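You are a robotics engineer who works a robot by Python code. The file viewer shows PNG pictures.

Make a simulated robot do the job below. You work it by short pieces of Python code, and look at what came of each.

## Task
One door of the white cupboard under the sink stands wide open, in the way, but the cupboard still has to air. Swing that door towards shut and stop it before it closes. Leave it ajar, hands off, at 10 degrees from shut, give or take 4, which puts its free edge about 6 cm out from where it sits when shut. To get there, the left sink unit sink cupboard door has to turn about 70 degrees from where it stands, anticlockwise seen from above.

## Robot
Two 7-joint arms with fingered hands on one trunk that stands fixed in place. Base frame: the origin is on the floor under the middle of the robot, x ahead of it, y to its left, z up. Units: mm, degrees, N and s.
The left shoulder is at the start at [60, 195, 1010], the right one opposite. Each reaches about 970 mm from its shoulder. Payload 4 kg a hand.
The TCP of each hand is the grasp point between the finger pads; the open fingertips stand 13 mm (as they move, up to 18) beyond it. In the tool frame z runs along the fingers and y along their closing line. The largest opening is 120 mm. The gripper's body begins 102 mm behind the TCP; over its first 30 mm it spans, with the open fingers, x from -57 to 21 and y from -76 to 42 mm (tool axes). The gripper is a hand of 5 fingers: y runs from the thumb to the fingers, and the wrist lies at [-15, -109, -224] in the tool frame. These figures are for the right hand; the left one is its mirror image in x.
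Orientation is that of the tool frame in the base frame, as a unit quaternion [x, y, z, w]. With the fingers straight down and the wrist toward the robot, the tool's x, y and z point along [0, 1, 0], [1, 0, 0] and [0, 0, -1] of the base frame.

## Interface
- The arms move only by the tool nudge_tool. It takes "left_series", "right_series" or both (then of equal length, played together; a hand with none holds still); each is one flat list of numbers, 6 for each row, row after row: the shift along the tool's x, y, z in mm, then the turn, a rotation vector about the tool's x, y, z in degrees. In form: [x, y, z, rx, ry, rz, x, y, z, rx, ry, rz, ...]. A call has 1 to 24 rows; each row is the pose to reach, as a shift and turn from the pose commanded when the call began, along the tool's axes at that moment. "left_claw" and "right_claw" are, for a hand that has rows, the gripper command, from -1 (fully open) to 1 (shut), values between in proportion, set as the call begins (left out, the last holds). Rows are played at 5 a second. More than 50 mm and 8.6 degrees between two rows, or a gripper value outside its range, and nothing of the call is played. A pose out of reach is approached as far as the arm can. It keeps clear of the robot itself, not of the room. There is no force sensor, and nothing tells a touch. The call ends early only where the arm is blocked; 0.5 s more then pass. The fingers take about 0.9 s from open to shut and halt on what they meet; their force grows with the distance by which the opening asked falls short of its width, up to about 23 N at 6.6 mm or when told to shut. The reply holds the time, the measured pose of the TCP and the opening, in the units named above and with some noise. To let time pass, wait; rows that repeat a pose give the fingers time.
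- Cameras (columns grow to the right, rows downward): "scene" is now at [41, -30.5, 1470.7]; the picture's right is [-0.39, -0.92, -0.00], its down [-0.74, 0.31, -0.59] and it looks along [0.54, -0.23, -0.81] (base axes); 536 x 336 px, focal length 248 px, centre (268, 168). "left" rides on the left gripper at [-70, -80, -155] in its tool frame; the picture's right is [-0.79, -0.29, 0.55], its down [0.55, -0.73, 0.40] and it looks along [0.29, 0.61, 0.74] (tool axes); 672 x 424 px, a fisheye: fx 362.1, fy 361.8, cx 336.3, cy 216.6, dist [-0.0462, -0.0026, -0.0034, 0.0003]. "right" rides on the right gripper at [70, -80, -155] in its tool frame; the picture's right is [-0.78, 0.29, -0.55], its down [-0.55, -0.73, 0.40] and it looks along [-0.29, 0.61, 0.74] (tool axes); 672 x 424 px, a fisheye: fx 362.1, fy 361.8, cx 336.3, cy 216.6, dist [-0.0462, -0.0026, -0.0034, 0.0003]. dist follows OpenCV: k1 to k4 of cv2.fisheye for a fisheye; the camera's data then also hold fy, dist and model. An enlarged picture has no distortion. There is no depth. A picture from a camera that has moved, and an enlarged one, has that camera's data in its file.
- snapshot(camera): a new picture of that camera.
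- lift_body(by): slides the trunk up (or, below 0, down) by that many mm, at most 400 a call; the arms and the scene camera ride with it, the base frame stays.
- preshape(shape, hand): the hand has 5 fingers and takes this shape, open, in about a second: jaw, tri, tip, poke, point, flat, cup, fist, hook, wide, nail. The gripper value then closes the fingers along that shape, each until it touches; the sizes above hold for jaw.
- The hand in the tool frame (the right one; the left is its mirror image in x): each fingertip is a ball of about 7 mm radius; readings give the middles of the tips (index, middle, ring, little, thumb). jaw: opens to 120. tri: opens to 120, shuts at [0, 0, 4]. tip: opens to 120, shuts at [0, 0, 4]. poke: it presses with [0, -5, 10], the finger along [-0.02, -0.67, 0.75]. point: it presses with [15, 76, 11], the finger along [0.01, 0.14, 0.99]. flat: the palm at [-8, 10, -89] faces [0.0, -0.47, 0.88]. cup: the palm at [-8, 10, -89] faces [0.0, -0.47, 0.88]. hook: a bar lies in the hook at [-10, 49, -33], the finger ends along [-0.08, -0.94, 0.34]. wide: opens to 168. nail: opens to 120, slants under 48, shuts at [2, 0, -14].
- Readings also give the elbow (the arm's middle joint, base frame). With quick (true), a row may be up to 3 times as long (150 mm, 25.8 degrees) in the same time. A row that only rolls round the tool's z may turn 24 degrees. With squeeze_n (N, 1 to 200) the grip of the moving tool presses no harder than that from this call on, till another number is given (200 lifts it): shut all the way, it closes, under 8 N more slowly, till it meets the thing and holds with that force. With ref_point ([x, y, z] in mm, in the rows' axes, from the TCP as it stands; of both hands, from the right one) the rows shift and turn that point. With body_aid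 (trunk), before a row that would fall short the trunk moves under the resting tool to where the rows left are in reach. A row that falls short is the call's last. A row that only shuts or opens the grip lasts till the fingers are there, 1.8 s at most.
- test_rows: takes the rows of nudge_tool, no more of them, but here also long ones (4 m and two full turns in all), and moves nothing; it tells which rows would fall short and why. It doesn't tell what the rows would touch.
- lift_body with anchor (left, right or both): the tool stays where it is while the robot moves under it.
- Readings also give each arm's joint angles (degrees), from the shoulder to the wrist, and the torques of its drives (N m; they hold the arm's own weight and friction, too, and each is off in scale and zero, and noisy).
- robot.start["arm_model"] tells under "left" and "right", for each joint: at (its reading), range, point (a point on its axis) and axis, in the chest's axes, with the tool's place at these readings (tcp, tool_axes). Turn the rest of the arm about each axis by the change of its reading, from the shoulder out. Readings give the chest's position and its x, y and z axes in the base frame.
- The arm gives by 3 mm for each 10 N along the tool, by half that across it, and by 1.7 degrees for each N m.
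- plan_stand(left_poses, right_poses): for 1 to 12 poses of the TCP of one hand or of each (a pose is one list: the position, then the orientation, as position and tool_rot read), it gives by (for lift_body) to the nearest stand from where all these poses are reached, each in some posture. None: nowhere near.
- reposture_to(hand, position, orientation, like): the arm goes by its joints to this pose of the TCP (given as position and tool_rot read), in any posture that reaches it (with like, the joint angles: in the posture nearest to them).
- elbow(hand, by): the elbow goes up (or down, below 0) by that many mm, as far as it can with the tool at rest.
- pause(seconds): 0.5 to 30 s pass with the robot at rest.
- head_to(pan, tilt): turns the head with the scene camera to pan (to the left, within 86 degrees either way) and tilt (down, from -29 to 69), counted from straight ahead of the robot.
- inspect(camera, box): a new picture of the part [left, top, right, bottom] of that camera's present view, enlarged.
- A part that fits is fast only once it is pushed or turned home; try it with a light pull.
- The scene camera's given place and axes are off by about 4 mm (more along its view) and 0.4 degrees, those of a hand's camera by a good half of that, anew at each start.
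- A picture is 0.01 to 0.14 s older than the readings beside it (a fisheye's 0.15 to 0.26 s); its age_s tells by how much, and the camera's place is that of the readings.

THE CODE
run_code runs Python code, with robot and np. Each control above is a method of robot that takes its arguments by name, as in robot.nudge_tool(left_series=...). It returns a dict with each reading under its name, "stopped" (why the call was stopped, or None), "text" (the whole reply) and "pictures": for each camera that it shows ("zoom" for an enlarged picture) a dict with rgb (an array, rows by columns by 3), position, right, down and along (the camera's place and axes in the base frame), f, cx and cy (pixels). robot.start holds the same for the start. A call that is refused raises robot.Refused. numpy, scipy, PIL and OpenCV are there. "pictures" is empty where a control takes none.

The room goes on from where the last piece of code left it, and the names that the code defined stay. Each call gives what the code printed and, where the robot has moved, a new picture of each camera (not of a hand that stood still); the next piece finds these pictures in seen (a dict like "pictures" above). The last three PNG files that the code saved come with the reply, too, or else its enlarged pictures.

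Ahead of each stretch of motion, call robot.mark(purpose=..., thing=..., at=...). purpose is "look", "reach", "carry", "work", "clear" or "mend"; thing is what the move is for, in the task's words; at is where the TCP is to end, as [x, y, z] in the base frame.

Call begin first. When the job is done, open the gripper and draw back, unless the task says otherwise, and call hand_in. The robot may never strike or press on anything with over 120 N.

Request:
begin()

```text
The code runs in /workdir/runs/start0.
clock: 0.0
left_position: [696.2, 45.9, 726.7]
left_tool_rot: [0.707, 0.707, 0.001, -0.001]
left_gripper_width: 119.7
left_shape: jaw
left_fingertips: [[-5.7, 67.3, 4.0], [11.1, 67.5, 5.6], [27.7, 67.9, -0.5], [42.9, 69.5, -18.4], [-0.2, -67.8, 1.7]]
left_joint angles: [-44.6, 67.0, -38.5, 91.8, 4.5, 2.6, 23.8]
left_joint torques: [-7.86, -22.65, -2.75, -6.28, -0.59, -1.13, 0.13]
left_elbow: [316.2, 25.4, 1190.0]
right_position: [413.9, -321.9, 803.2]
right_tool_rot: [0.707, 0.707, -0.001, -0.002]
right_gripper_width: 119.7
right_shape: jaw
right_fingertips: [[5.8, 67.2, 5.2], [-11.1, 66.3, 4.1], [-28.3, 68.3, -0.4], [-43.4, 69.5, -18.3], [0.4, -67.8, 2.0]]
right_joint angles: [23.5, 3.5, 2.6, 136.4, 60.9, -2.8, -89.6]
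right_joint torques: [-1.28, -10.96, 3.1, -7.6, 0.01, 0.16, -0.17]
right_elbow: [115.0, -334.1, 1329.7]
trunk travel left (down, up): [-432.0, 158.0]
chest position: [2.2, -0.4, 1008.0]
chest axes: [[1.0, 0.0, -0.0018], [0.0, 1.0, 0.0011], [0.0018, -0.0011, 1.0]]
head pan, tilt: [-22.9, 53.7]
at 0 s; pictures: scene, right, left
```

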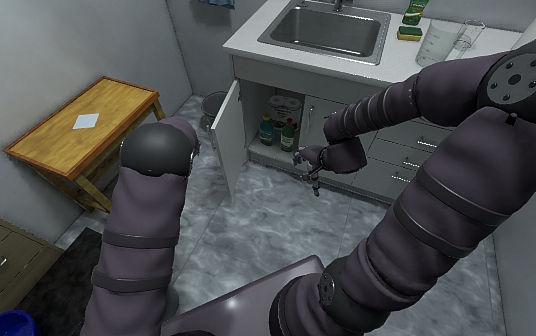

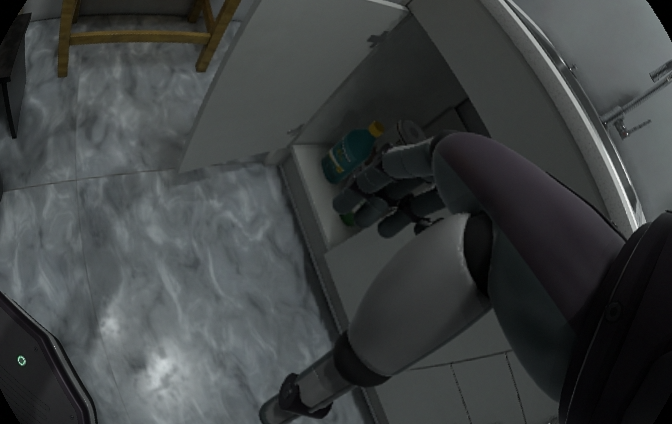

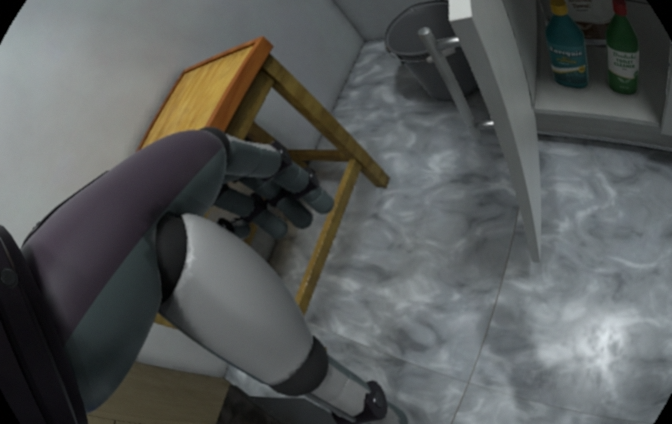

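```python
import json
S=robot.start
for k,v in S.items():
    if k!='pictures': print(k, v if k!='text' else '')
for c,p in S['pictures'].items():
    print(c,{k:v for k,v in p.items() if k!='rgb'})
z1=robot.inspect(camera='scene',box=[190,60,330,210])
z2=robot.inspect(camera='scene',box=[200,20,460,230])
print(z1.keys())
print({k:v for k,v in z1['pictures']['zoom'].items() if k!='rgb'}, z1['pictures']['zoom']['rgb'].shape)
```

```text
stopped None
text 
clock 0.0
left_position [696.2, 45.9, 726.7]
left_tool_rot [0.707, 0.707, 0.001, -0.001]
left_gripper_width 119.7
left_shape jaw
left_fingertips [[-5.7, 67.3, 4.0], [11.1, 67.5, 5.6], [27.7, 67.9, -0.5], [42.9, 69.5, -18.4], [-0.2, -67.8, 1.7]]
left_joint angles [-44.6, 67.0, -38.5, 91.8, 4.5, 2.6, 23.8]
left_joint torques [-7.86, -22.65, -2.75, -6.28, -0.59, -1.13, 0.13]
left_elbow [316.2, 25.4, 1190.0]
right_position [413.9, -321.9, 803.2]
right_tool_rot [0.707, 0.707, -0.001, -0.002]
right_gripper_width 119.7
right_shape jaw
right_fingertips [[5.8, 67.2, 5.2], [-11.1, 66.3, 4.1], [-28.3, 68.3, -0.4], [-43.4, 69.5, -18.3], [0.4, -67.8, 2.0]]
right_joint angles [23.5, 3.5, 2.6, 136.4, 60.9, -2.8, -89.6]
right_joint torques [-1.28, -10.96, 3.1, -7.6, 0.01, 0.16, -0.17]
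right_elbow [115.0, -334.1, 1329.7]
trunk travel left (down, up) [-432.0, 158.0]
chest position [2.2, -0.4, 1008.0]
chest axes [[1.0, 0.0, -0.0018], [0.0, 1.0, 0.0011], [0.0018, -0.0011, 1.0]]
head pan, tilt [-22.9, 53.7]
arm_model {'left': {'at': [-44.62, 66.97, -38.49, 91.79, 4.5, 2.55, 23.82], 'range': [[-129.0, 129.0], [-84.0, 118.0], [-147.0, 147.0], [2.0, 147.0], [-164.0, 164.0], [-115.0, 115.0], [-172.0, 172.0]], 'point': [[58.4, 138.6, -155.9], [58.2, 195.8, 0.2], [127.3, 145.8, 62.6], [313.3, 28.1, 180.0], [410.7, 8.1, 114.0], [584.4, 62.9, -55.9], [626.7, 62.9, -111.7]], 'axis': [[-0.0017, 0.3439, 0.939], [0.7028, 0.6684, -0.2435], [-0.654, 0.4724, -0.5909], [0.3759, 0.8808, 0.2881], [-0.6357, 0.0189, 0.7717], [0.3219, 0.9151, 0.2427], [-0.6039, 0.001, 0.7971]], 'slides': [False, False, False, False, False, False, False], 'tcp': [693.6, 47.7, -279.3], 'tool_axes': [[-0.0001, 1.0, -0.0013], [1.0, 0.0001, 0.0025], [0.0025, -0.0013, -1.0]]}, 'right': {'at': [23.51, 3.53, 2.55, 136.44, 60.94, -2.76, -89.63], 'range': [[-129.0, 129.0], [-84.0, 118.0], [-147.0, 147.0], [2.0, 147.0], [-164.0, 164.0], [-115.0, 115.0], [-172.0, 172.0]], 'point': [[58.4, -136.7, -155.6], [58.2, -193.5, 0.6], [63.9, -232.0, 98.9], [112.6, -333.7, 321.4], [207.7, -346.4, 250.6], [301.0, -335.5, 19.8], [343.2, -335.5, -36.0]], 'axis': [[0.0017, 0.3419, -0.9398], [0.3984, 0.8617, 0.3142], [0.0547, -0.3643, 0.9297], [0.3572, 0.8766, 0.3225], [0.6029, 0.0473, -0.7965], [0.7971, 0.0071, 0.6038], [0.6038, -0.0009, -0.7971]], 'slides': [False, False, False, False, False, False, False], 'tcp': [410.1, -320.7, -203.6], 'tool_axes': [[0.0, 1.0, -0.0011], [1.0, 0.0, 0.0025], [0.0025, -0.0011, -1.0]]}}
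scene {'position': array([  41. ,  -30.5, 1470.7]), 'right': array([-3.892e-01, -9.211e-01, -3.000e-04]), 'down': array([-0.7435,  0.3144, -0.5902]), 'along': array([ 0.5437, -0.2295, -0.8073]), 'f': 247.6, 'cx': 268.0, 'cy': 168.0, 'age_s': 0.019}
right {'position': array([ 334.5, -254.2,  957. ]), 'right': array([ 0.2922, -0.7846,  0.5468]), 'down': array([-0.7349, -0.5501, -0.3967]), 'along': array([ 0.612 , -0.2859, -0.7374]), 'f': 362.1, 'cx': 336.3, 'cy': 216.6, 'fy': 361.8, 'dist': array([-0.0462, -0.0026, -0.0034,  0.0003]), 'model': 'fisheye', 'age_s': 0.174}
left {'position': array([617.3, -22.6, 881.4]), 'right': array([-0.292 , -0.7847, -0.5469]), 'down': array([-0.7362,  0.5495, -0.3952]), 'along': array([ 0.6105,  0.2873, -0.7381]), 'f': 362.1, 'cx': 336.3, 'cy': 216.6, 'fy': 361.8, 'dist': array([-0.0462, -0.0026, -0.0034,  0.0003]), 'model': 'fisheye', 'age_s': 0.161}
dict_keys(['stopped', 'text', '2.24 times; it has an f, cx and cy of its own', 'pictures'])
{'position': array([  41. ,  -30.5, 1470.7]), 'right': array([-3.892e-01, -9.211e-01, -3.000e-04]), 'down': array([-0.7435,  0.3144, -0.5902]), 'along': array([ 0.5437, -0.2295, -0.8073]), 'f': 554.6, 'cx': 285.9, 'cy': 241.9, 'age_s': 0.019} (336, 536, 3)
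at 0 s; pictures: 002_zoom.png, 003_zoom.png
```

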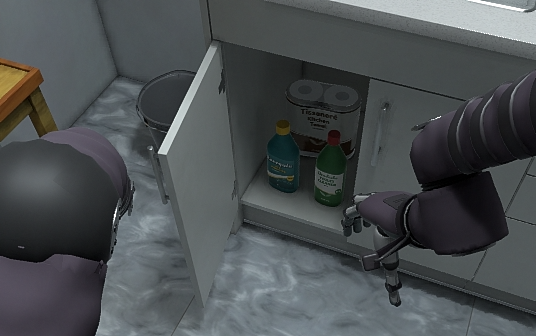

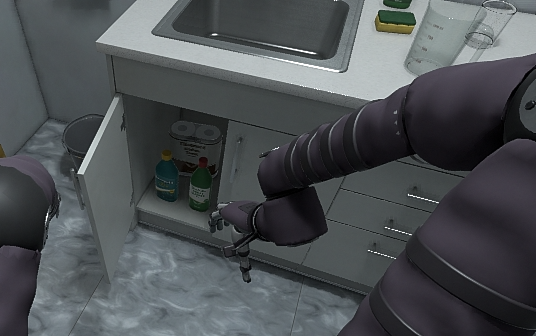

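```python
from PIL import Image, ImageDraw
import cv2
from scipy.spatial.transform import Rotation as Rot
np.set_printoptions(precision=2,suppress=True)
Z={}
def zoom(name,cam,box,scale=2):
    r=robot.inspect(camera=cam,box=box)
    p=r['pictures']['zoom']; Z[name]=p
    show(p,name,scale)
    return p
def show(p,name,scale=2,gamma=0.75):
    im=(255*(p['rgb']/255.)**gamma).astype(np.uint8)
    im=Image.fromarray(im).resize((int(im.shape[1]*scale),int(im.shape[0]*scale)),Image.BICUBIC)
    im.save(name+'.png')
zoom('s_top','scene',[195,65,265,140])
zoom('s_bot','scene',[200,140,270,215])
zoom('l_top','left',[380,0,560,150])
```

```text
at 0 s; pictures: s_top.png, s_bot.png, l_top.png
```

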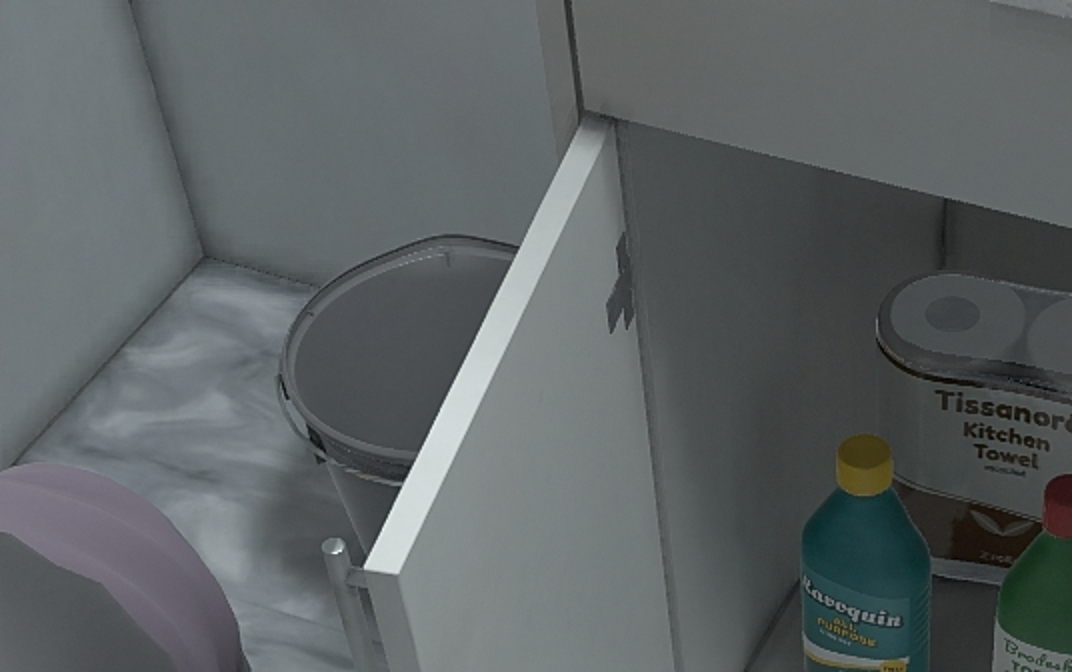

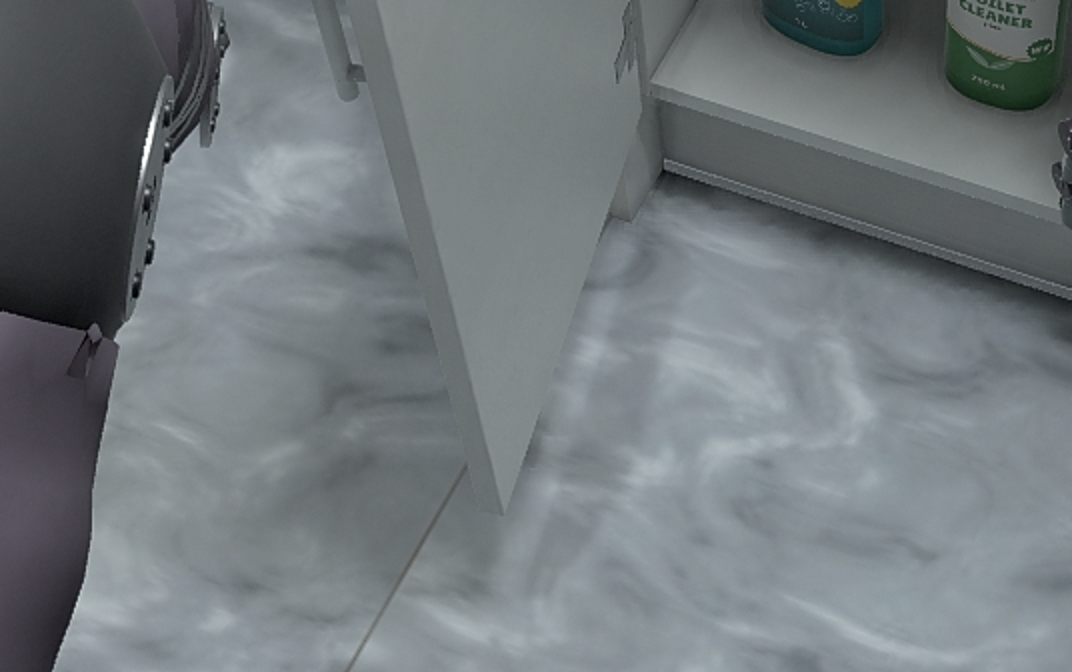

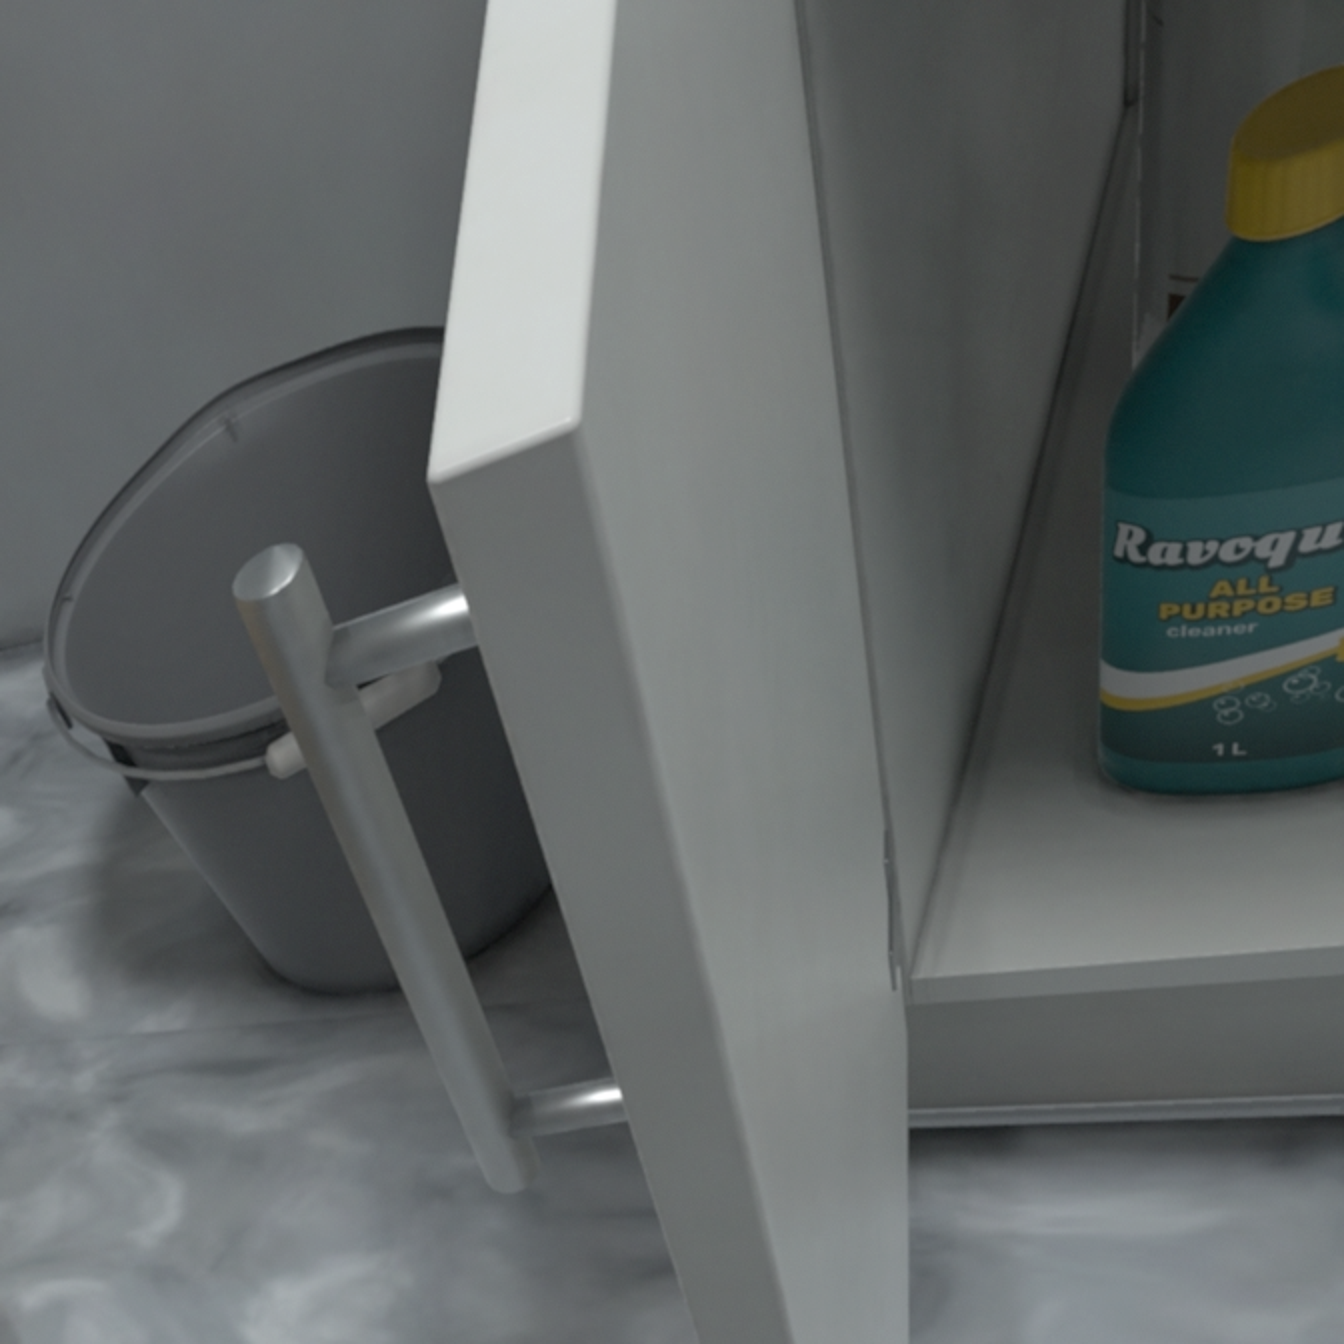

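```python
zoom('r_top','right',[310,0,470,130],1.5)
zoom('r_bot','right',[160,70,340,210],1.5)
zoom('l_bot','left',[470,110,660,290],1.5)
for k,p in Z.items(): print(k,p['rgb'].shape,{a:v for a,v in p.items() if a!='rgb'})
```

```text
s_top (336, 536, 3) {'position': array([  41. ,  -30.5, 1470.7]), 'right': array([-0.39, -0.92, -0.  ]), 'down': array([-0.74,  0.31, -0.59]), 'along': array([ 0.54, -0.23, -0.81]), 'f': 1109.3, 'cx': 438.2, 'cy': 461.4, 'age_s': 0.019}
s_bot (336, 536, 3) {'position': array([  41. ,  -30.5, 1470.7]), 'right': array([-0.39, -0.92, -0.  ]), 'down': array([-0.74,  0.31, -0.59]), 'along': array([ 0.54, -0.23, -0.81]), 'f': 1109.3, 'cx': 415.8, 'cy': 125.4, 'age_s': 0.019}
l_top (672, 672, 3) {'position': array([617.3, -22.6, 881.4]), 'right': array([-0.29, -0.78, -0.55]), 'down': array([-0.74,  0.55, -0.4 ]), 'along': array([ 0.61,  0.29, -0.74]), 'f': 866.5, 'cx': -106.6, 'cy': 794.3, 'age_s': 0.161}
r_top (672, 672, 3) {'position': array([ 334.5, -254.2,  957. ]), 'right': array([ 0.29, -0.78,  0.55]), 'down': array([-0.73, -0.55, -0.4 ]), 'along': array([ 0.61, -0.29, -0.74]), 'f': 1228.8, 'cx': 104.1, 'cy': 946.6, 'age_s': 0.174}
r_bot (672, 672, 3) {'position': array([ 334.5, -254.2,  957. ]), 'right': array([ 0.29, -0.78,  0.55]), 'down': array([-0.73, -0.55, -0.4 ]), 'along': array([ 0.61, -0.29, -0.74]), 'f': 1137.8, 'cx': 659.7, 'cy': 620.8, 'age_s': 0.174}
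l_bot (672, 672, 3) {'position': array([617.3, -22.6, 881.4]), 'right': array([-0.29, -0.78, -0.55]), 'down': array([-0.74,  0.55, -0.4 ]), 'along': array([ 0.61,  0.29, -0.74]), 'f': 632.5, 'cx': -246.8, 'cy': 386.7, 'age_s': 0.161}
at 0 s; pictures: r_top.png, r_bot.png, l_bot.png
```

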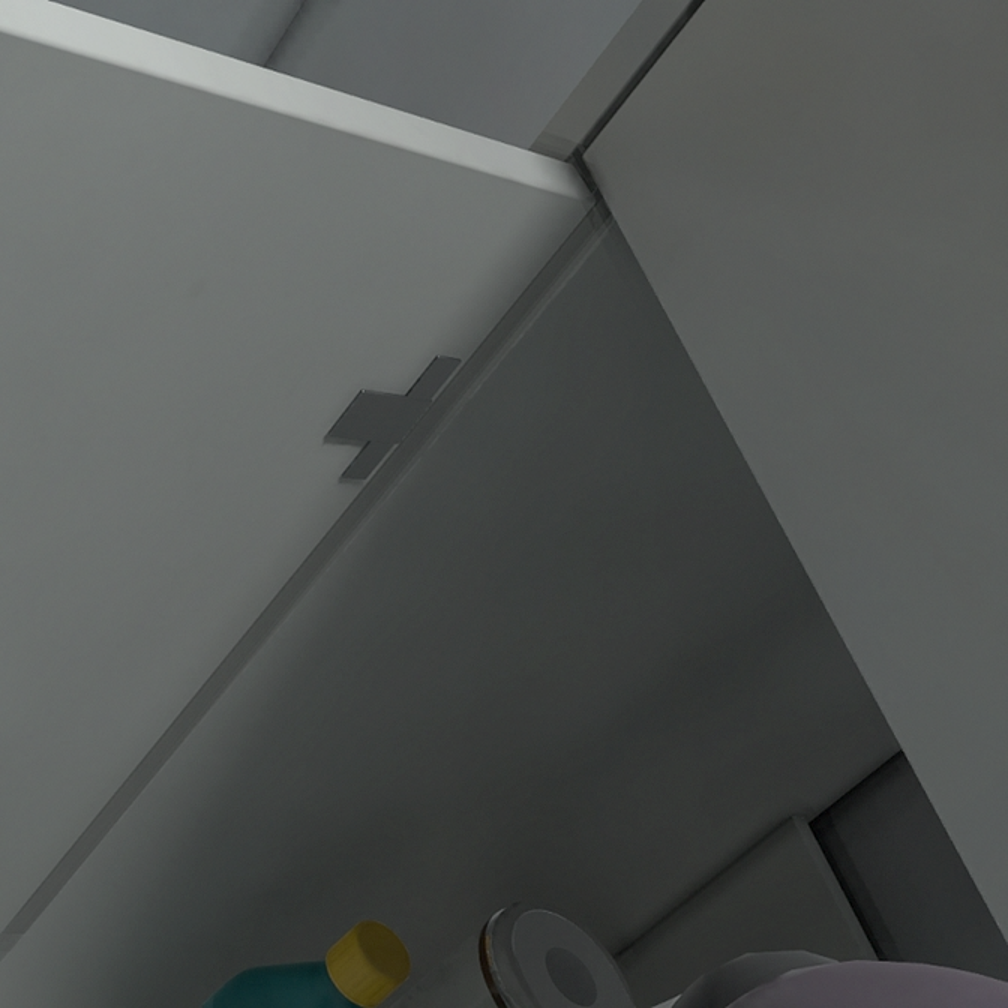

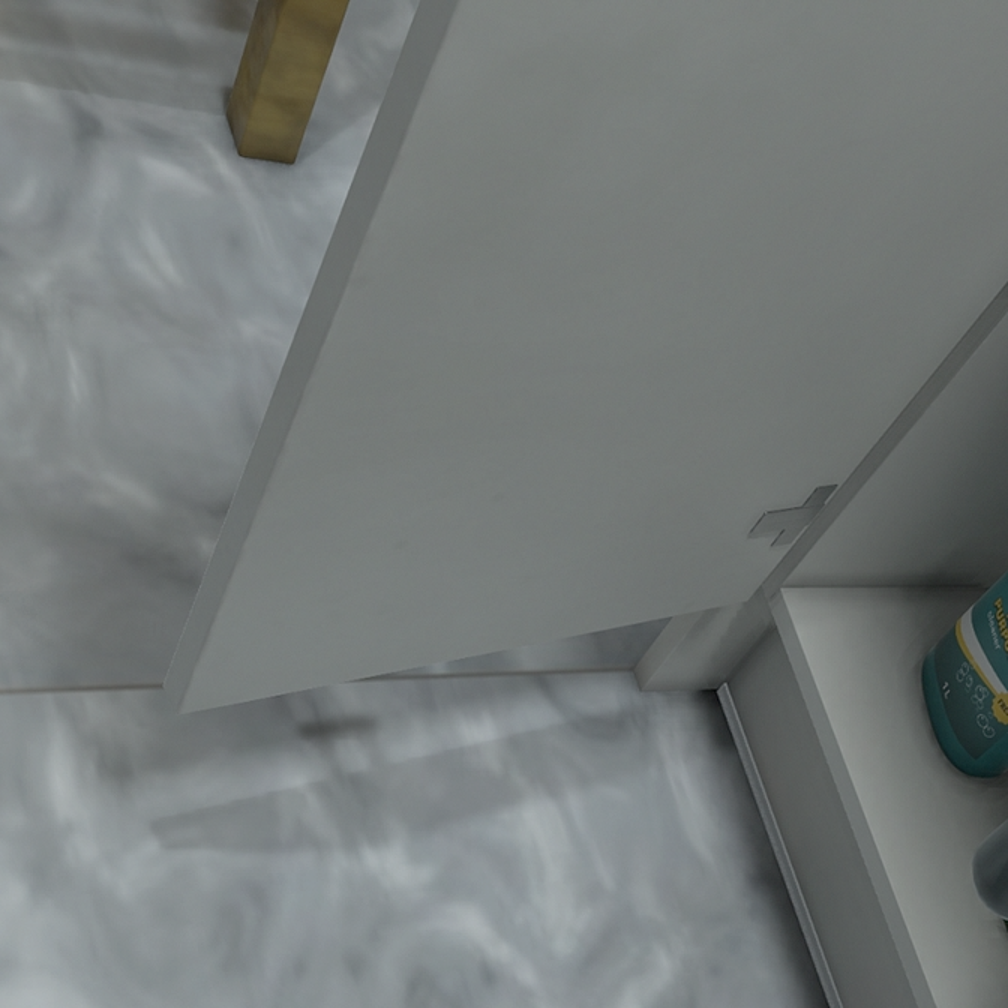

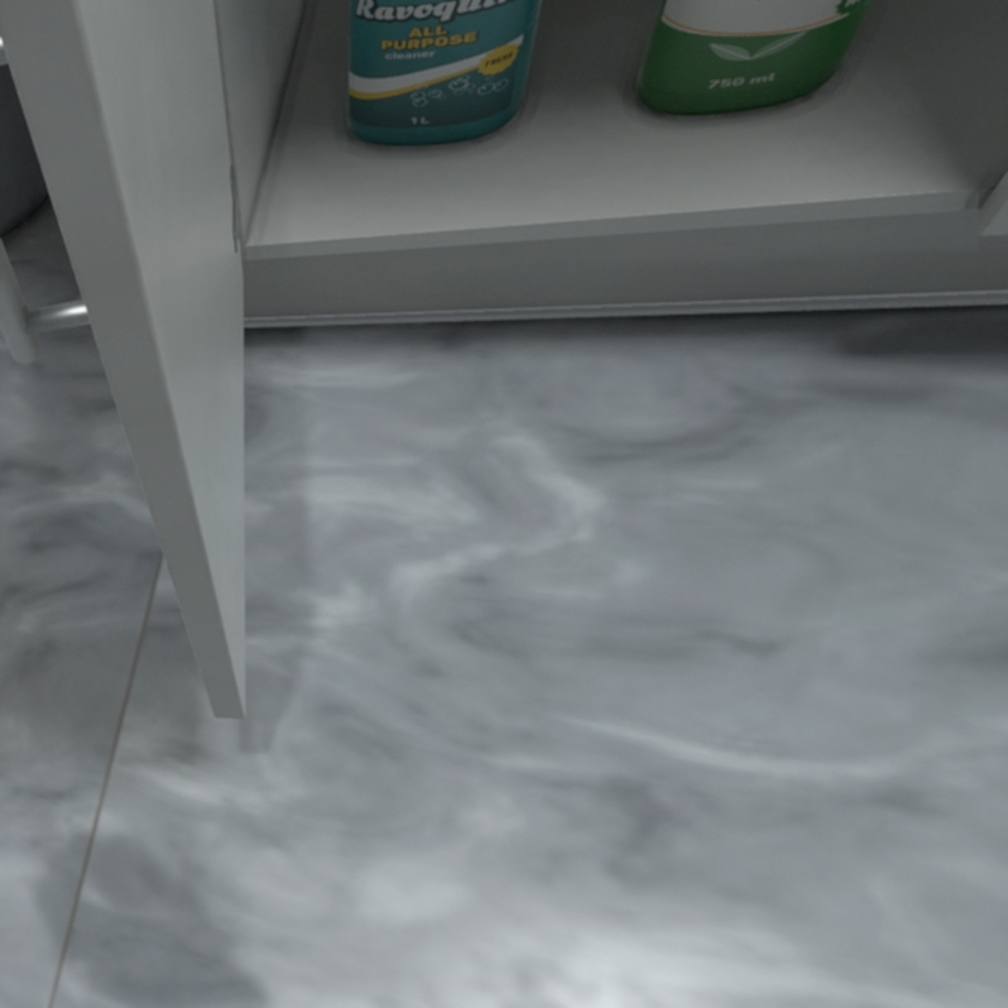

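```python
def ray(p,u,v,s=1):
    u=u/s; v=v/s
    if p.get('model')=='fisheye':
        K=np.array([[p['f'],0,p['cx']],[0,p['fy'],p['cy']],[0,0,1]])
        a=cv2.fisheye.undistortPoints(np.array([[[u,v]]],float),K,np.array(p['dist'],float))[0,0]
    else: a=[(u-p['cx'])/p['f'],(v-p['cy'])/p['f']]
    d=a[0]*np.array(p['right'])+a[1]*np.array(p['down'])+np.array(p['along'])
    return np.array(p['position'],float),d/np.linalg.norm(d)
def tri(*rs):
    A=np.zeros((3,3));b=np.zeros(3)
    for o,d in rs:
        M=np.eye(3)-np.outer(d,d);A+=M;b+=M@o
    X=np.linalg.solve(A,b)
    return X,[round(float(np.linalg.norm(np.cross(X-o,d))),1) for o,d in rs]
def atz(r,z):
    o,d=r; return o+d*(z-o[2])/d[2]
def proj(p,X):
    X=np.atleast_2d(X)-np.array(p['position'])
    c=np.stack([X@np.array(p['right']),X@np.array(p['down']),X@np.array(p['along'])],1)
    if p.get('model')=='fisheye':
        r=np.hypot(c[:,0],c[:,1]);t=np.arctan2(r,c[:,2]);k=p['dist']
        td=t*(1+k[0]*t**2+k[1]*t**4+k[2]*t**6+k[3]*t**8)
        return np.stack([p['cx']+p['f']*td*c[:,0]/r,p['cy']+p['fy']*td*c[:,1]/r],1)
    return np.stack([p['cx']+p['f']*c[:,0]/c[:,2],p['cy']+p['f']*c[:,1]/c[:,2]],1)
R=lambda n,u,v,s: ray(Z[n],u,v,s)
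print('top free outer',tri(R('s_top',364,570,2),R('l_top',428,481,2)))
print('top free inner',tri(R('s_top',399,574,2),R('l_top',580,424,2)))
print('handle top',tri(R('s_top',334,546,2),R('l_top',268,571,2)))
print('handle bot',tri(R('s_bot',348,94,2),R('l_top',512,1172,2)))
print('bot free inner',tri(R('s_bot',503,516,2),R('r_bot',180,713,1.5),R('l_bot',244,718,1.5)))
print('bot free outer',tri(R('s_bot',480,511,2),R('r_bot',164,686,1.5),R('l_bot',216,717,1.5)))
print('false front corner',tri(R('s_top',584,110,2),R('r_top',583,156,1.5)))
print('top hinge inner',tri(R('s_top',613,121,2),R('r_top',594,203,1.5)))
print('shelf corner',tri(R('s_bot',651,83,2),R('r_bot',780,588,1.5),R('l_bot',246,246,1.5)))
print('plinth corner',tri(R('s_bot',664,168,2),R('r_bot',718,690,1.5)))
print('side foot',tri(R('s_bot',632,221,2),R('r_bot',641,689,1.5)))
zoom('s_r','scene',[285,75,365,155])
zoom('s_ctr','scene',[215,20,345,110])
zoom('s_base','scene',[280,130,420,220])
```

```text
top free outer (array([818.42, -97.91, 736.33]), [2.8, 2.8])
top free inner (array([ 812.56, -113.  ,  733.31]), [2.5, 2.5])
handle top (array([872.17, -91.57, 705.01]), [2.3, 2.3])
handle bot (array([902.52, -96.  , 504.86]), [2.0, 2.0])
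bot free inner (array([ 823.87, -115.85,  133.52]), [2.1, 4.5, 2.5])
bot free outer (array([ 832.6 , -102.14,  134.38]), [1.4, 3.7, 2.3])
false front corner (array([1132.77, -313.35,  727.67]), [2.0, 2.0])
top hinge inner (array([1123.29, -326.56,  722.67]), [1.5, 1.5])
shelf corner (array([1137.02, -340.66,  151.06]), [2.7, 2.1, 0.7])
plinth corner (array([1189.54, -359.52,  -27.28]), [2.3, 2.3])
side foot (array([1135.25, -311.46,  -12.34]), [1.8, 1.8])
at 0 s; pictures: s_r.png, s_ctr.png, s_base.png
```

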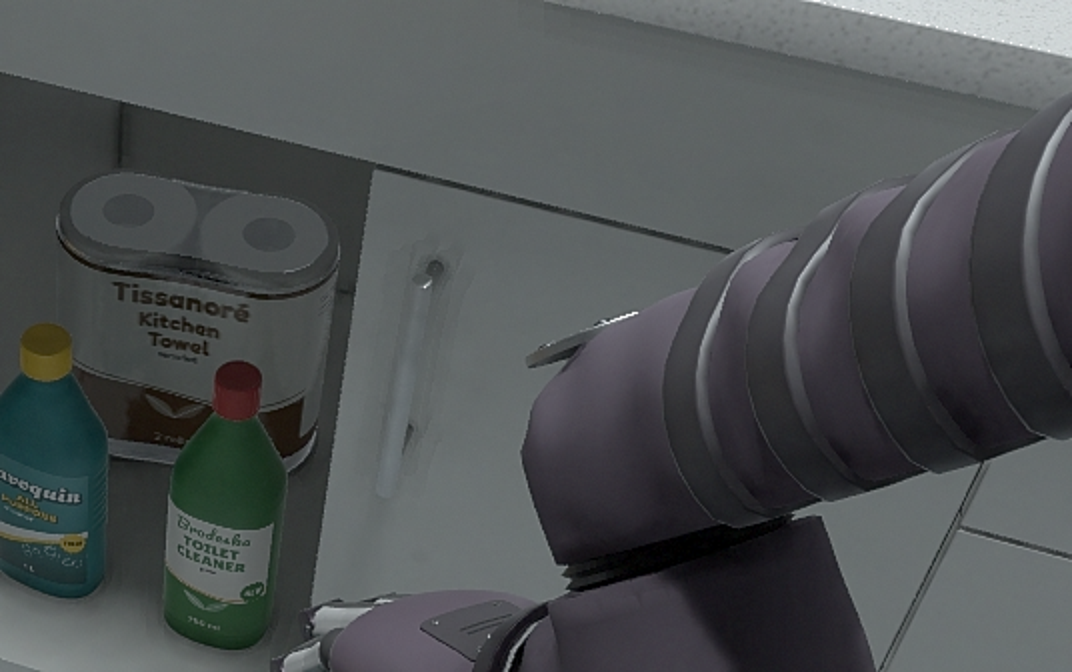

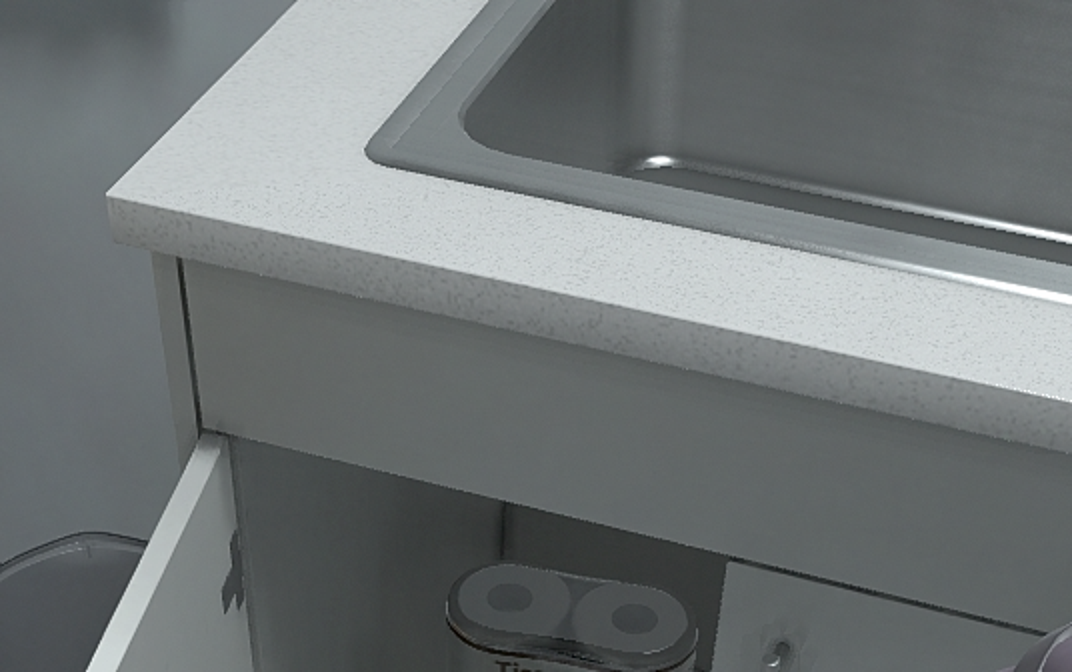

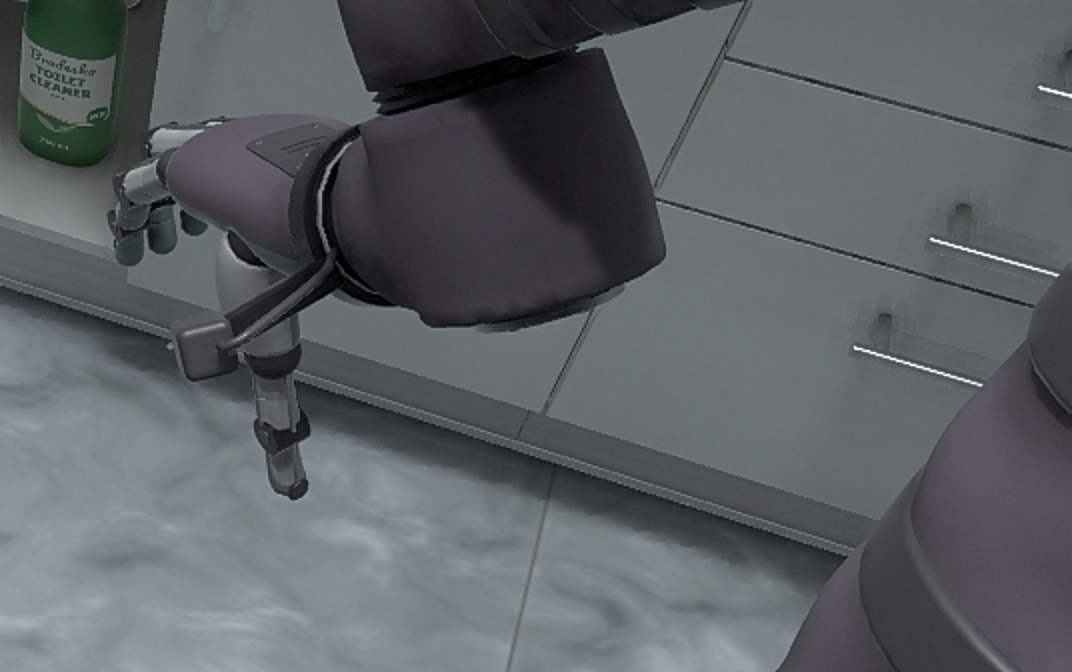

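```python
for z in (722,728,734):
    a=atz(R('s_top',584,110,2),z); b=atz(R('s_r',373,166,2),z); c=atz(R('s_r',728,250,2),z); e=atz(R('s_ctr',1040,633,2),z)
    print(z,a,b,c,e,np.linalg.norm(b-a),np.degrees(np.arctan2(*(e-a)[[1,0]])))
    a=atz(R('r_top',583,156,1.5),z); b=atz(R('r_top',1006,944,1.5),z)
    print('  right cam',a,b,np.degrees(np.arctan2(*(b-a)[[1,0]])))
a=atz(R('s_bot',664,168,2),0); b=atz(R('s_base',850,556,2),0)
print('plinth',a,b,np.degrees(np.arctan2(*(b-a)[[1,0]])))
a=atz(R('l_bot',246,246,1.5),151); b=atz(R('l_bot',968,194,1.5),151)
print('shelf left',a,b,np.degrees(np.arctan2(*(b-a)[[1,0]])))
a=atz(R('r_bot',780,588,1.5),151); b=atz(R('r_bot',937,1006,1.5),151)
print('shelf right',a,b,np.degrees(np.arctan2(*(b-a)[[1,0]])))
a=atz(R('s_ctr',107,194,2),900); b=atz(R('s_ctr',1070,400,2),900)
print('counter',a,b,np.degrees(np.arctan2(*(b-a)[[1,0]])))
print('right door bottom corner',tri(R('s_base',127,282,2),R('l_bot',981,237,1.5)))
zoom('r_rd','right',[300,210,420,330],1.5)
zoom('r_ctr','right',[440,0,660,220],1.5)
```

```text
722 [1139.76 -313.35  722.  ] [ 874.61 -577.57  722.  ] [ 734.3  -722.45  722.  ] [ 734.79 -720.82  722.  ] 374.3239842643515 -134.82400740267997
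  right cam [1155.59 -316.91  722.  ] [ 909.31 -564.55  722.  ] -134.8417804495511
728 [1130.96 -311.08  728.  ] [ 867.93 -573.19  728.  ] [ 728.75 -716.91  728.  ] [ 729.23 -715.28  728.  ] 371.3241927516146 -134.82400740267997
  right cam [1134.63 -315.3   728.  ] [ 894.63 -556.63  728.  ] -134.84178044955107
734 [1122.15 -308.82  734.  ] [ 861.25 -568.8   734.  ] [ 723.19 -711.36  734.  ] [ 723.67 -709.75  734.  ] 368.32440123887767 -134.82400740267997
  right cam [1113.66 -313.7   734.  ] [ 879.95 -548.71  734.  ] -134.84178044955107
plinth [1166.33 -351.99    0.  ] [  434.44 -1090.6      0.  ] -134.73804519373968
shelf left [1137.88 -340.91  151.  ] [ 887.11 -587.51  151.  ] -135.48180858499856
shelf right [1139.54 -342.    151.  ] [ 930.72 -552.79  151.  ] -134.7307542530969
counter [1125.67 -268.46  900.  ] [ 723.03 -677.38  900.  ] -134.55647453143888
right door bottom corner (array([ 864.32, -573.77,  145.92]), [0.4, 0.4])
at 0 s; pictures: r_rd.png, r_ctr.png
```

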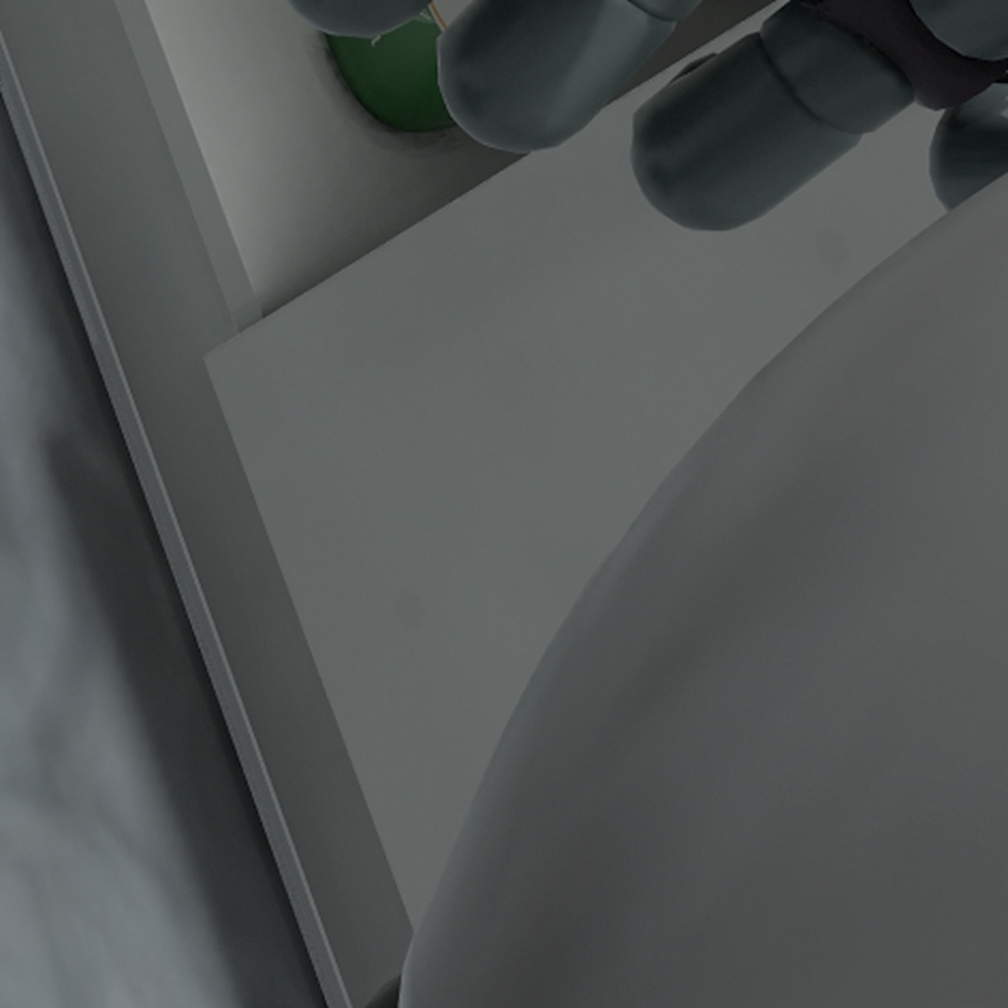

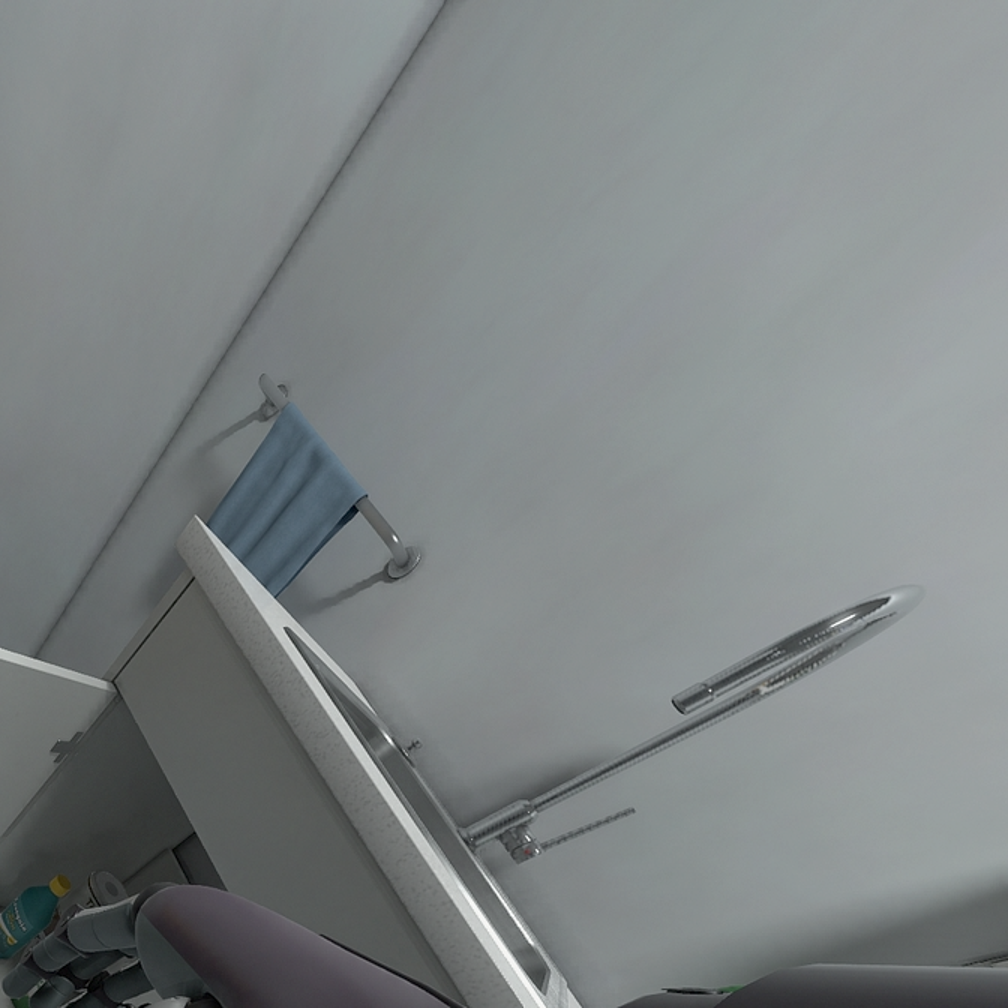

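```python
from scipy.optimize import least_squares
names=['ox','oy','phi','ztop','zbot','W','T','th','du','dn','hr','hn','hz1','hz0','zs','su','sn','pn','cu','cn','cz','fu','fn']
x0=dict(ox=1128,oy=-311,phi=-134.8,ztop=728,zbot=145,W=371,T=18,th=80,du=0,dn=0,hr=320,hn=32,hz1=705,hz0=505,zs=160,su=16,sn=-20,pn=-65,cu=-25,cn=25,cz=900,fu=0,fn=0)
def U(a): a=np.radians(a); return np.array([np.cos(a),np.sin(a),0])
ez=np.array([0,0,1.])
def model(m,th=None):
    th=m['th'] if th is None else th
    O=np.array([m['ox'],m['oy'],0]);u=U(m['phi']);n=U(m['phi']-90)
    d=U(m['phi']-th);dn=U(m['phi']-th-90)
    H=O+m['du']*u+m['dn']*n  # outer hinge-side corner of door in the open state
    P={}
    P['tfo']=H+m['W']*d+m['ztop']*ez;P['tfi']=P['tfo']-m['T']*dn
    P['bfo']=H+m['W']*d+m['zbot']*ez;P['bfi']=P['bfo']-m['T']*dn
    P['tho']=H+m['ztop']*ez;P['thi']=P['tho']-m['T']*dn
    P['ht']=H+m['hr']*d+m['hn']*dn+m['hz1']*ez;P['hb']=H+m['hr']*d+m['hn']*dn+m['hz0']*ez
    P['ff']=O+(m['ztop']+3)*ez
    P['rt']=O+(m['W']+3)*u+m['ztop']*ez;P['rb']=O+(m['W']+3)*u+m['zbot']*ez
    P['shelf']=O+m['su']*u+m['sn']*n+m['zs']*ez
    P['pl']=O+m['pn']*n+m['su']*u
    P['foot']=O+m['fu']*u+m['fn']*n
    P['ctr']=O+m['cu']*u+m['cn']*n+m['cz']*ez
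    return P,u,n,d,dn
pts=[('tfo','s_top',364,570,2),('tfo','l_top',428,481,2),('tfi','s_top',399,574,2),('tfi','l_top',580,424,2),
('ht','s_top',334,546,2),('ht','l_top',268,571,2),('hb','s_bot',348,94,2),('hb','l_top',512,1172,2),
('bfi','s_bot',503,516,2),('bfi','r_bot',180,713,1.5),('bfi','l_bot',244,718,1.5),('bfo','s_bot',480,511,2),('bfo','r_bot',164,686,1.5),('bfo','l_bot',216,717,1.5),
('ff','s_top',584,110,2),('ff','r_top',583,156,1.5),('shelf','s_bot',651,83,2),('shelf','r_bot',780,588,1.5),('shelf','l_bot',246,246,1.5),
('pl','s_bot',662,170,2),('pl','r_bot',716,690,1.5),('foot','s_bot',632,221,2),('foot','r_bot',641,689,1.5),
('rt','s_r',373,169,2),('rb','s_base',127,282,2),('rb','l_bot',981,237,1.5),('rb','r_rd',203,358,1.5),('ctr','s_ctr',107,194,2),('ctr','r_ctr',196,515,1.5)]
lines=[('ff','u','s_r',728,249,2),('ff','u','r_top',1006,944,1.5),('shelf','u','l_bot',968,194,1.5),('shelf','u','r_bot',937,1006,1.5),('shelf','u','r_rd',262,314,1.5),
('ctr','u','s_ctr',1070,400,2),('pl','u','s_base',850,558,2),('rb','u','s_base',543,414,2),('rb','u','r_rd',413,930,1.5),('rb','z','r_rd',770,5,1.5),
('tfo','d','s_top',578,128,2),('tfi','d','s_top',604,141,2),('tfo','d','l_top',487,2,2),('tfi','d','l_top',615,2,2),('tfi','d','r_top',2,33,1.5),('tfi','d','r_top',570,197,1.5),('tfo','d','r_top',566,161,1.5),('tfo','d','r_top',22,2,1.5),
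('bfi','d','r_bot',670,616,1.5),('bfi','d','l_bot',244,330,1.5),('bfi','d','s_bot',610,215,2),('bfi','z','r_bot',459,2,1.5),('bfo','z','r_bot',419,2,1.5)]
def corr(p,c):
    q=dict(p);Rm=Rot.from_rotvec(np.radians(c[3:])).as_matrix()
    q['position']=np.array(p['position'])+c[:3]
    for k in('right','down','along'):q[k]=Rm@np.array(p[k])
    return q
def res(x,verbose=False):
    m=dict(zip(names,x[:len(names)]));C=dict(zip('srl',x[len(names):].reshape(3,6)))
    P,u,n,d,dn=model(m);r=[]
    for k,im,a,b,s in pts:
        p=corr(Z[im],C[im[0]]);e=(proj(p,P[k])[0]-np.array([a,b])/s)/p['f']*1000
        r+=list(e/0.8)
        if verbose:print(k,im,e)
    for k,dr,im,a,b,s in lines:
        o,dd=ray(corr(Z[im],C[im[0]]),a,b,s);L={'u':u,'d':d,'z':ez}[dr]
        nn=np.cross(P[k]-o,L);nn/=np.linalg.norm(nn);r.append(nn@dd*1000/0.8)
        if verbose:print(k,dr,im,round(nn@dd*1000,2))
    for k,f in zip('srl',(1,.6,.6)):
        r+=list(C[k][:3]/(3*f))+list(C[k][3:]/(0.3*f))
    r+=[m['du']/3,m['dn']/10]
    return np.array(r)
sol=least_squares(res,np.r_[[x0[k] for k in names],np.zeros(18)],loss='soft_l1')
M=dict(zip(names,sol.x));C=dict(zip('srl',sol.x[len(names):].reshape(3,6)))
print({k:round(float(v),1) for k,v in M.items()});print(C);res(sol.x,True)
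P,u,n,d,dn=model(M);print(P)
```

```text
{'ox': 1140.4, 'oy': -314.4, 'phi': -135.0, 'ztop': 719.5, 'zbot': 127.5, 'W': 373.3, 'T': 17.6, 'th': 80.0, 'du': -0.2, 'dn': -0.6, 'hr': 328.8, 'hn': 39.1, 'hz1': 684.3, 'hz0': 513.3, 'zs': 135.9, 'su': 14.3, 'sn': -24.9, 'pn': -42.1, 'cu': -23.3, 'cn': 39.2, 'cz': 899.9, 'fu': 9.3, 'fn': 17.6}
{'s': array([-0.6 ,  1.67,  3.17,  0.1 ,  0.03, -0.18]), 'r': array([-2.  ,  0.45, -0.05,  0.1 ,  0.17,  0.03]), 'l': array([  3.03,  -1.14, -10.96,  -0.09,  -0.1 ,   0.32])}
tfo s_top [-0.11 -0.46]
tfo l_top [0.16 0.24]
tfi s_top [-0.02  0.18]
tfi l_top [-1.27 -0.31]
ht s_top [-0.41 -0.01]
ht l_top [-0.51  0.21]
hb s_bot [ 0.29 -0.12]
hb l_top [ 1.27 -0.28]
bfi s_bot [ 0.67 -0.08]
bfi r_bot [-0.85  1.4 ]
bfi l_bot [1.   0.28]
bfo s_bot [0.01 0.1 ]
bfo r_bot [ 0.09 -0.03]
bfo l_bot [-1.43 -0.35]
ff s_top [-0.07  0.05]
ff r_top [-0.83  0.38]
shelf s_bot [-0.66 -0.6 ]
shelf r_bot [0.84 0.44]
shelf l_bot [-0.56  0.43]
pl s_bot [3.14 0.89]
pl r_bot [0.25 0.13]
foot s_bot [0.84 0.79]
foot r_bot [ 0.1  -0.76]
rt s_r [ 1.04 -0.29]
rb s_base [-0.31  0.11]
rb l_bot [-0.17 -0.1 ]
rb r_rd [ 0.18 -1.13]
ctr s_ctr [-0.14 -0.25]
ctr r_ctr [0.12 0.04]
ff u s_r -0.36
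ff u r_top -1.69
shelf u l_bot 0.65
shelf u r_bot -0.48
shelf u r_rd -0.1
ctr u s_ctr -0.5
pl u s_base -0.24
rb u s_base 0.31
rb u r_rd 0.08
rb z r_rd -0.92
tfo d s_top -0.13
tfi d s_top -0.34
tfo d l_top 1.69
tfi d l_top 0.58
tfi d r_top -0.16
tfi d r_top -1.34
tfo d r_top -0.03
tfo d r_top -2.04
bfi d r_bot -0.13
bfi d l_bot 0.66
bfi d s_bot -1.6
bfi z r_bot -0.46
bfo z r_bot 0.11
{'tfo': array([ 835.13, -100.71,  719.49]), 'tfi': array([ 825.02, -115.15,  719.49]), 'bfo': array([ 835.13, -100.71,  127.51]), 'bfi': array([ 825.02, -115.15,  127.51]), 'tho': array([1140.98, -314.75,  719.49]), 'thi': array([1130.88, -329.19,  719.49]), 'ht': array([894.01, -94.2 , 684.34]), 'hb': array([894.01, -94.2 , 513.33]), 'ff': array([1140.41, -314.43,  722.49]), 'rt': array([ 874.43, -580.64,  719.49]), 'rb': array([ 874.43, -580.64,  127.51]), 'shelf': array([1147.91, -342.11,  135.86]), 'pl': array([1160.07, -354.26,    0.  ]), 'foot': array([1121.36, -308.6 ,    0.  ]), 'ctr': array([1129.09, -270.25,  899.95])}
at 0 s; pictures: none, as the robot has not moved
```

```python
def pose(r,h): return np.array(r[h+'_position'],float),Rot.from_quat(r[h+'_tool_rot'])
def tips(r,h):
    p,Rm=pose(r,h); return p+Rm.apply(np.array(r[h+'_fingertips']))
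def overlay(p,name,pts,scale=2,rad=None,lines=(),gamma=0.75):
    im=(255*(p['rgb']/255.)**gamma).astype(np.uint8)
    im=Image.fromarray(im).resize((int(im.shape[1]*scale),int(im.shape[0]*scale)),Image.BICUBIC)
    D=ImageDraw.Draw(im)
    for X in pts:
        a=proj(p,X)[0]*scale; rr=3 if rad is None else rad*p['f']*scale/np.dot(X-p['position'],p['along'])
        D.ellipse([a[0]-rr,a[1]-rr,a[0]+rr,a[1]+rr],outline=(255,0,0))
    for A,B in lines:
        q=proj(p,np.linspace(A,B,20))*scale; D.line([tuple(x) for x in q],fill=(0,255,0))
    im.save(name+'.png')
for nm,cam,box,h,s in(('s_h','scene',[285,135,345,200],'right',2),('l_h','left',[190,120,430,424],'left',1.5),('r_h','right',[240,120,480,424],'right',1.5)):
    p=robot.inspect(camera=cam,box=box)['pictures']['zoom'];Z[nm]=p
    overlay(p,nm,tips(S,h),s,7)
```

```text
at 0 s; pictures: s_h.png, l_h.png, r_h.png
```

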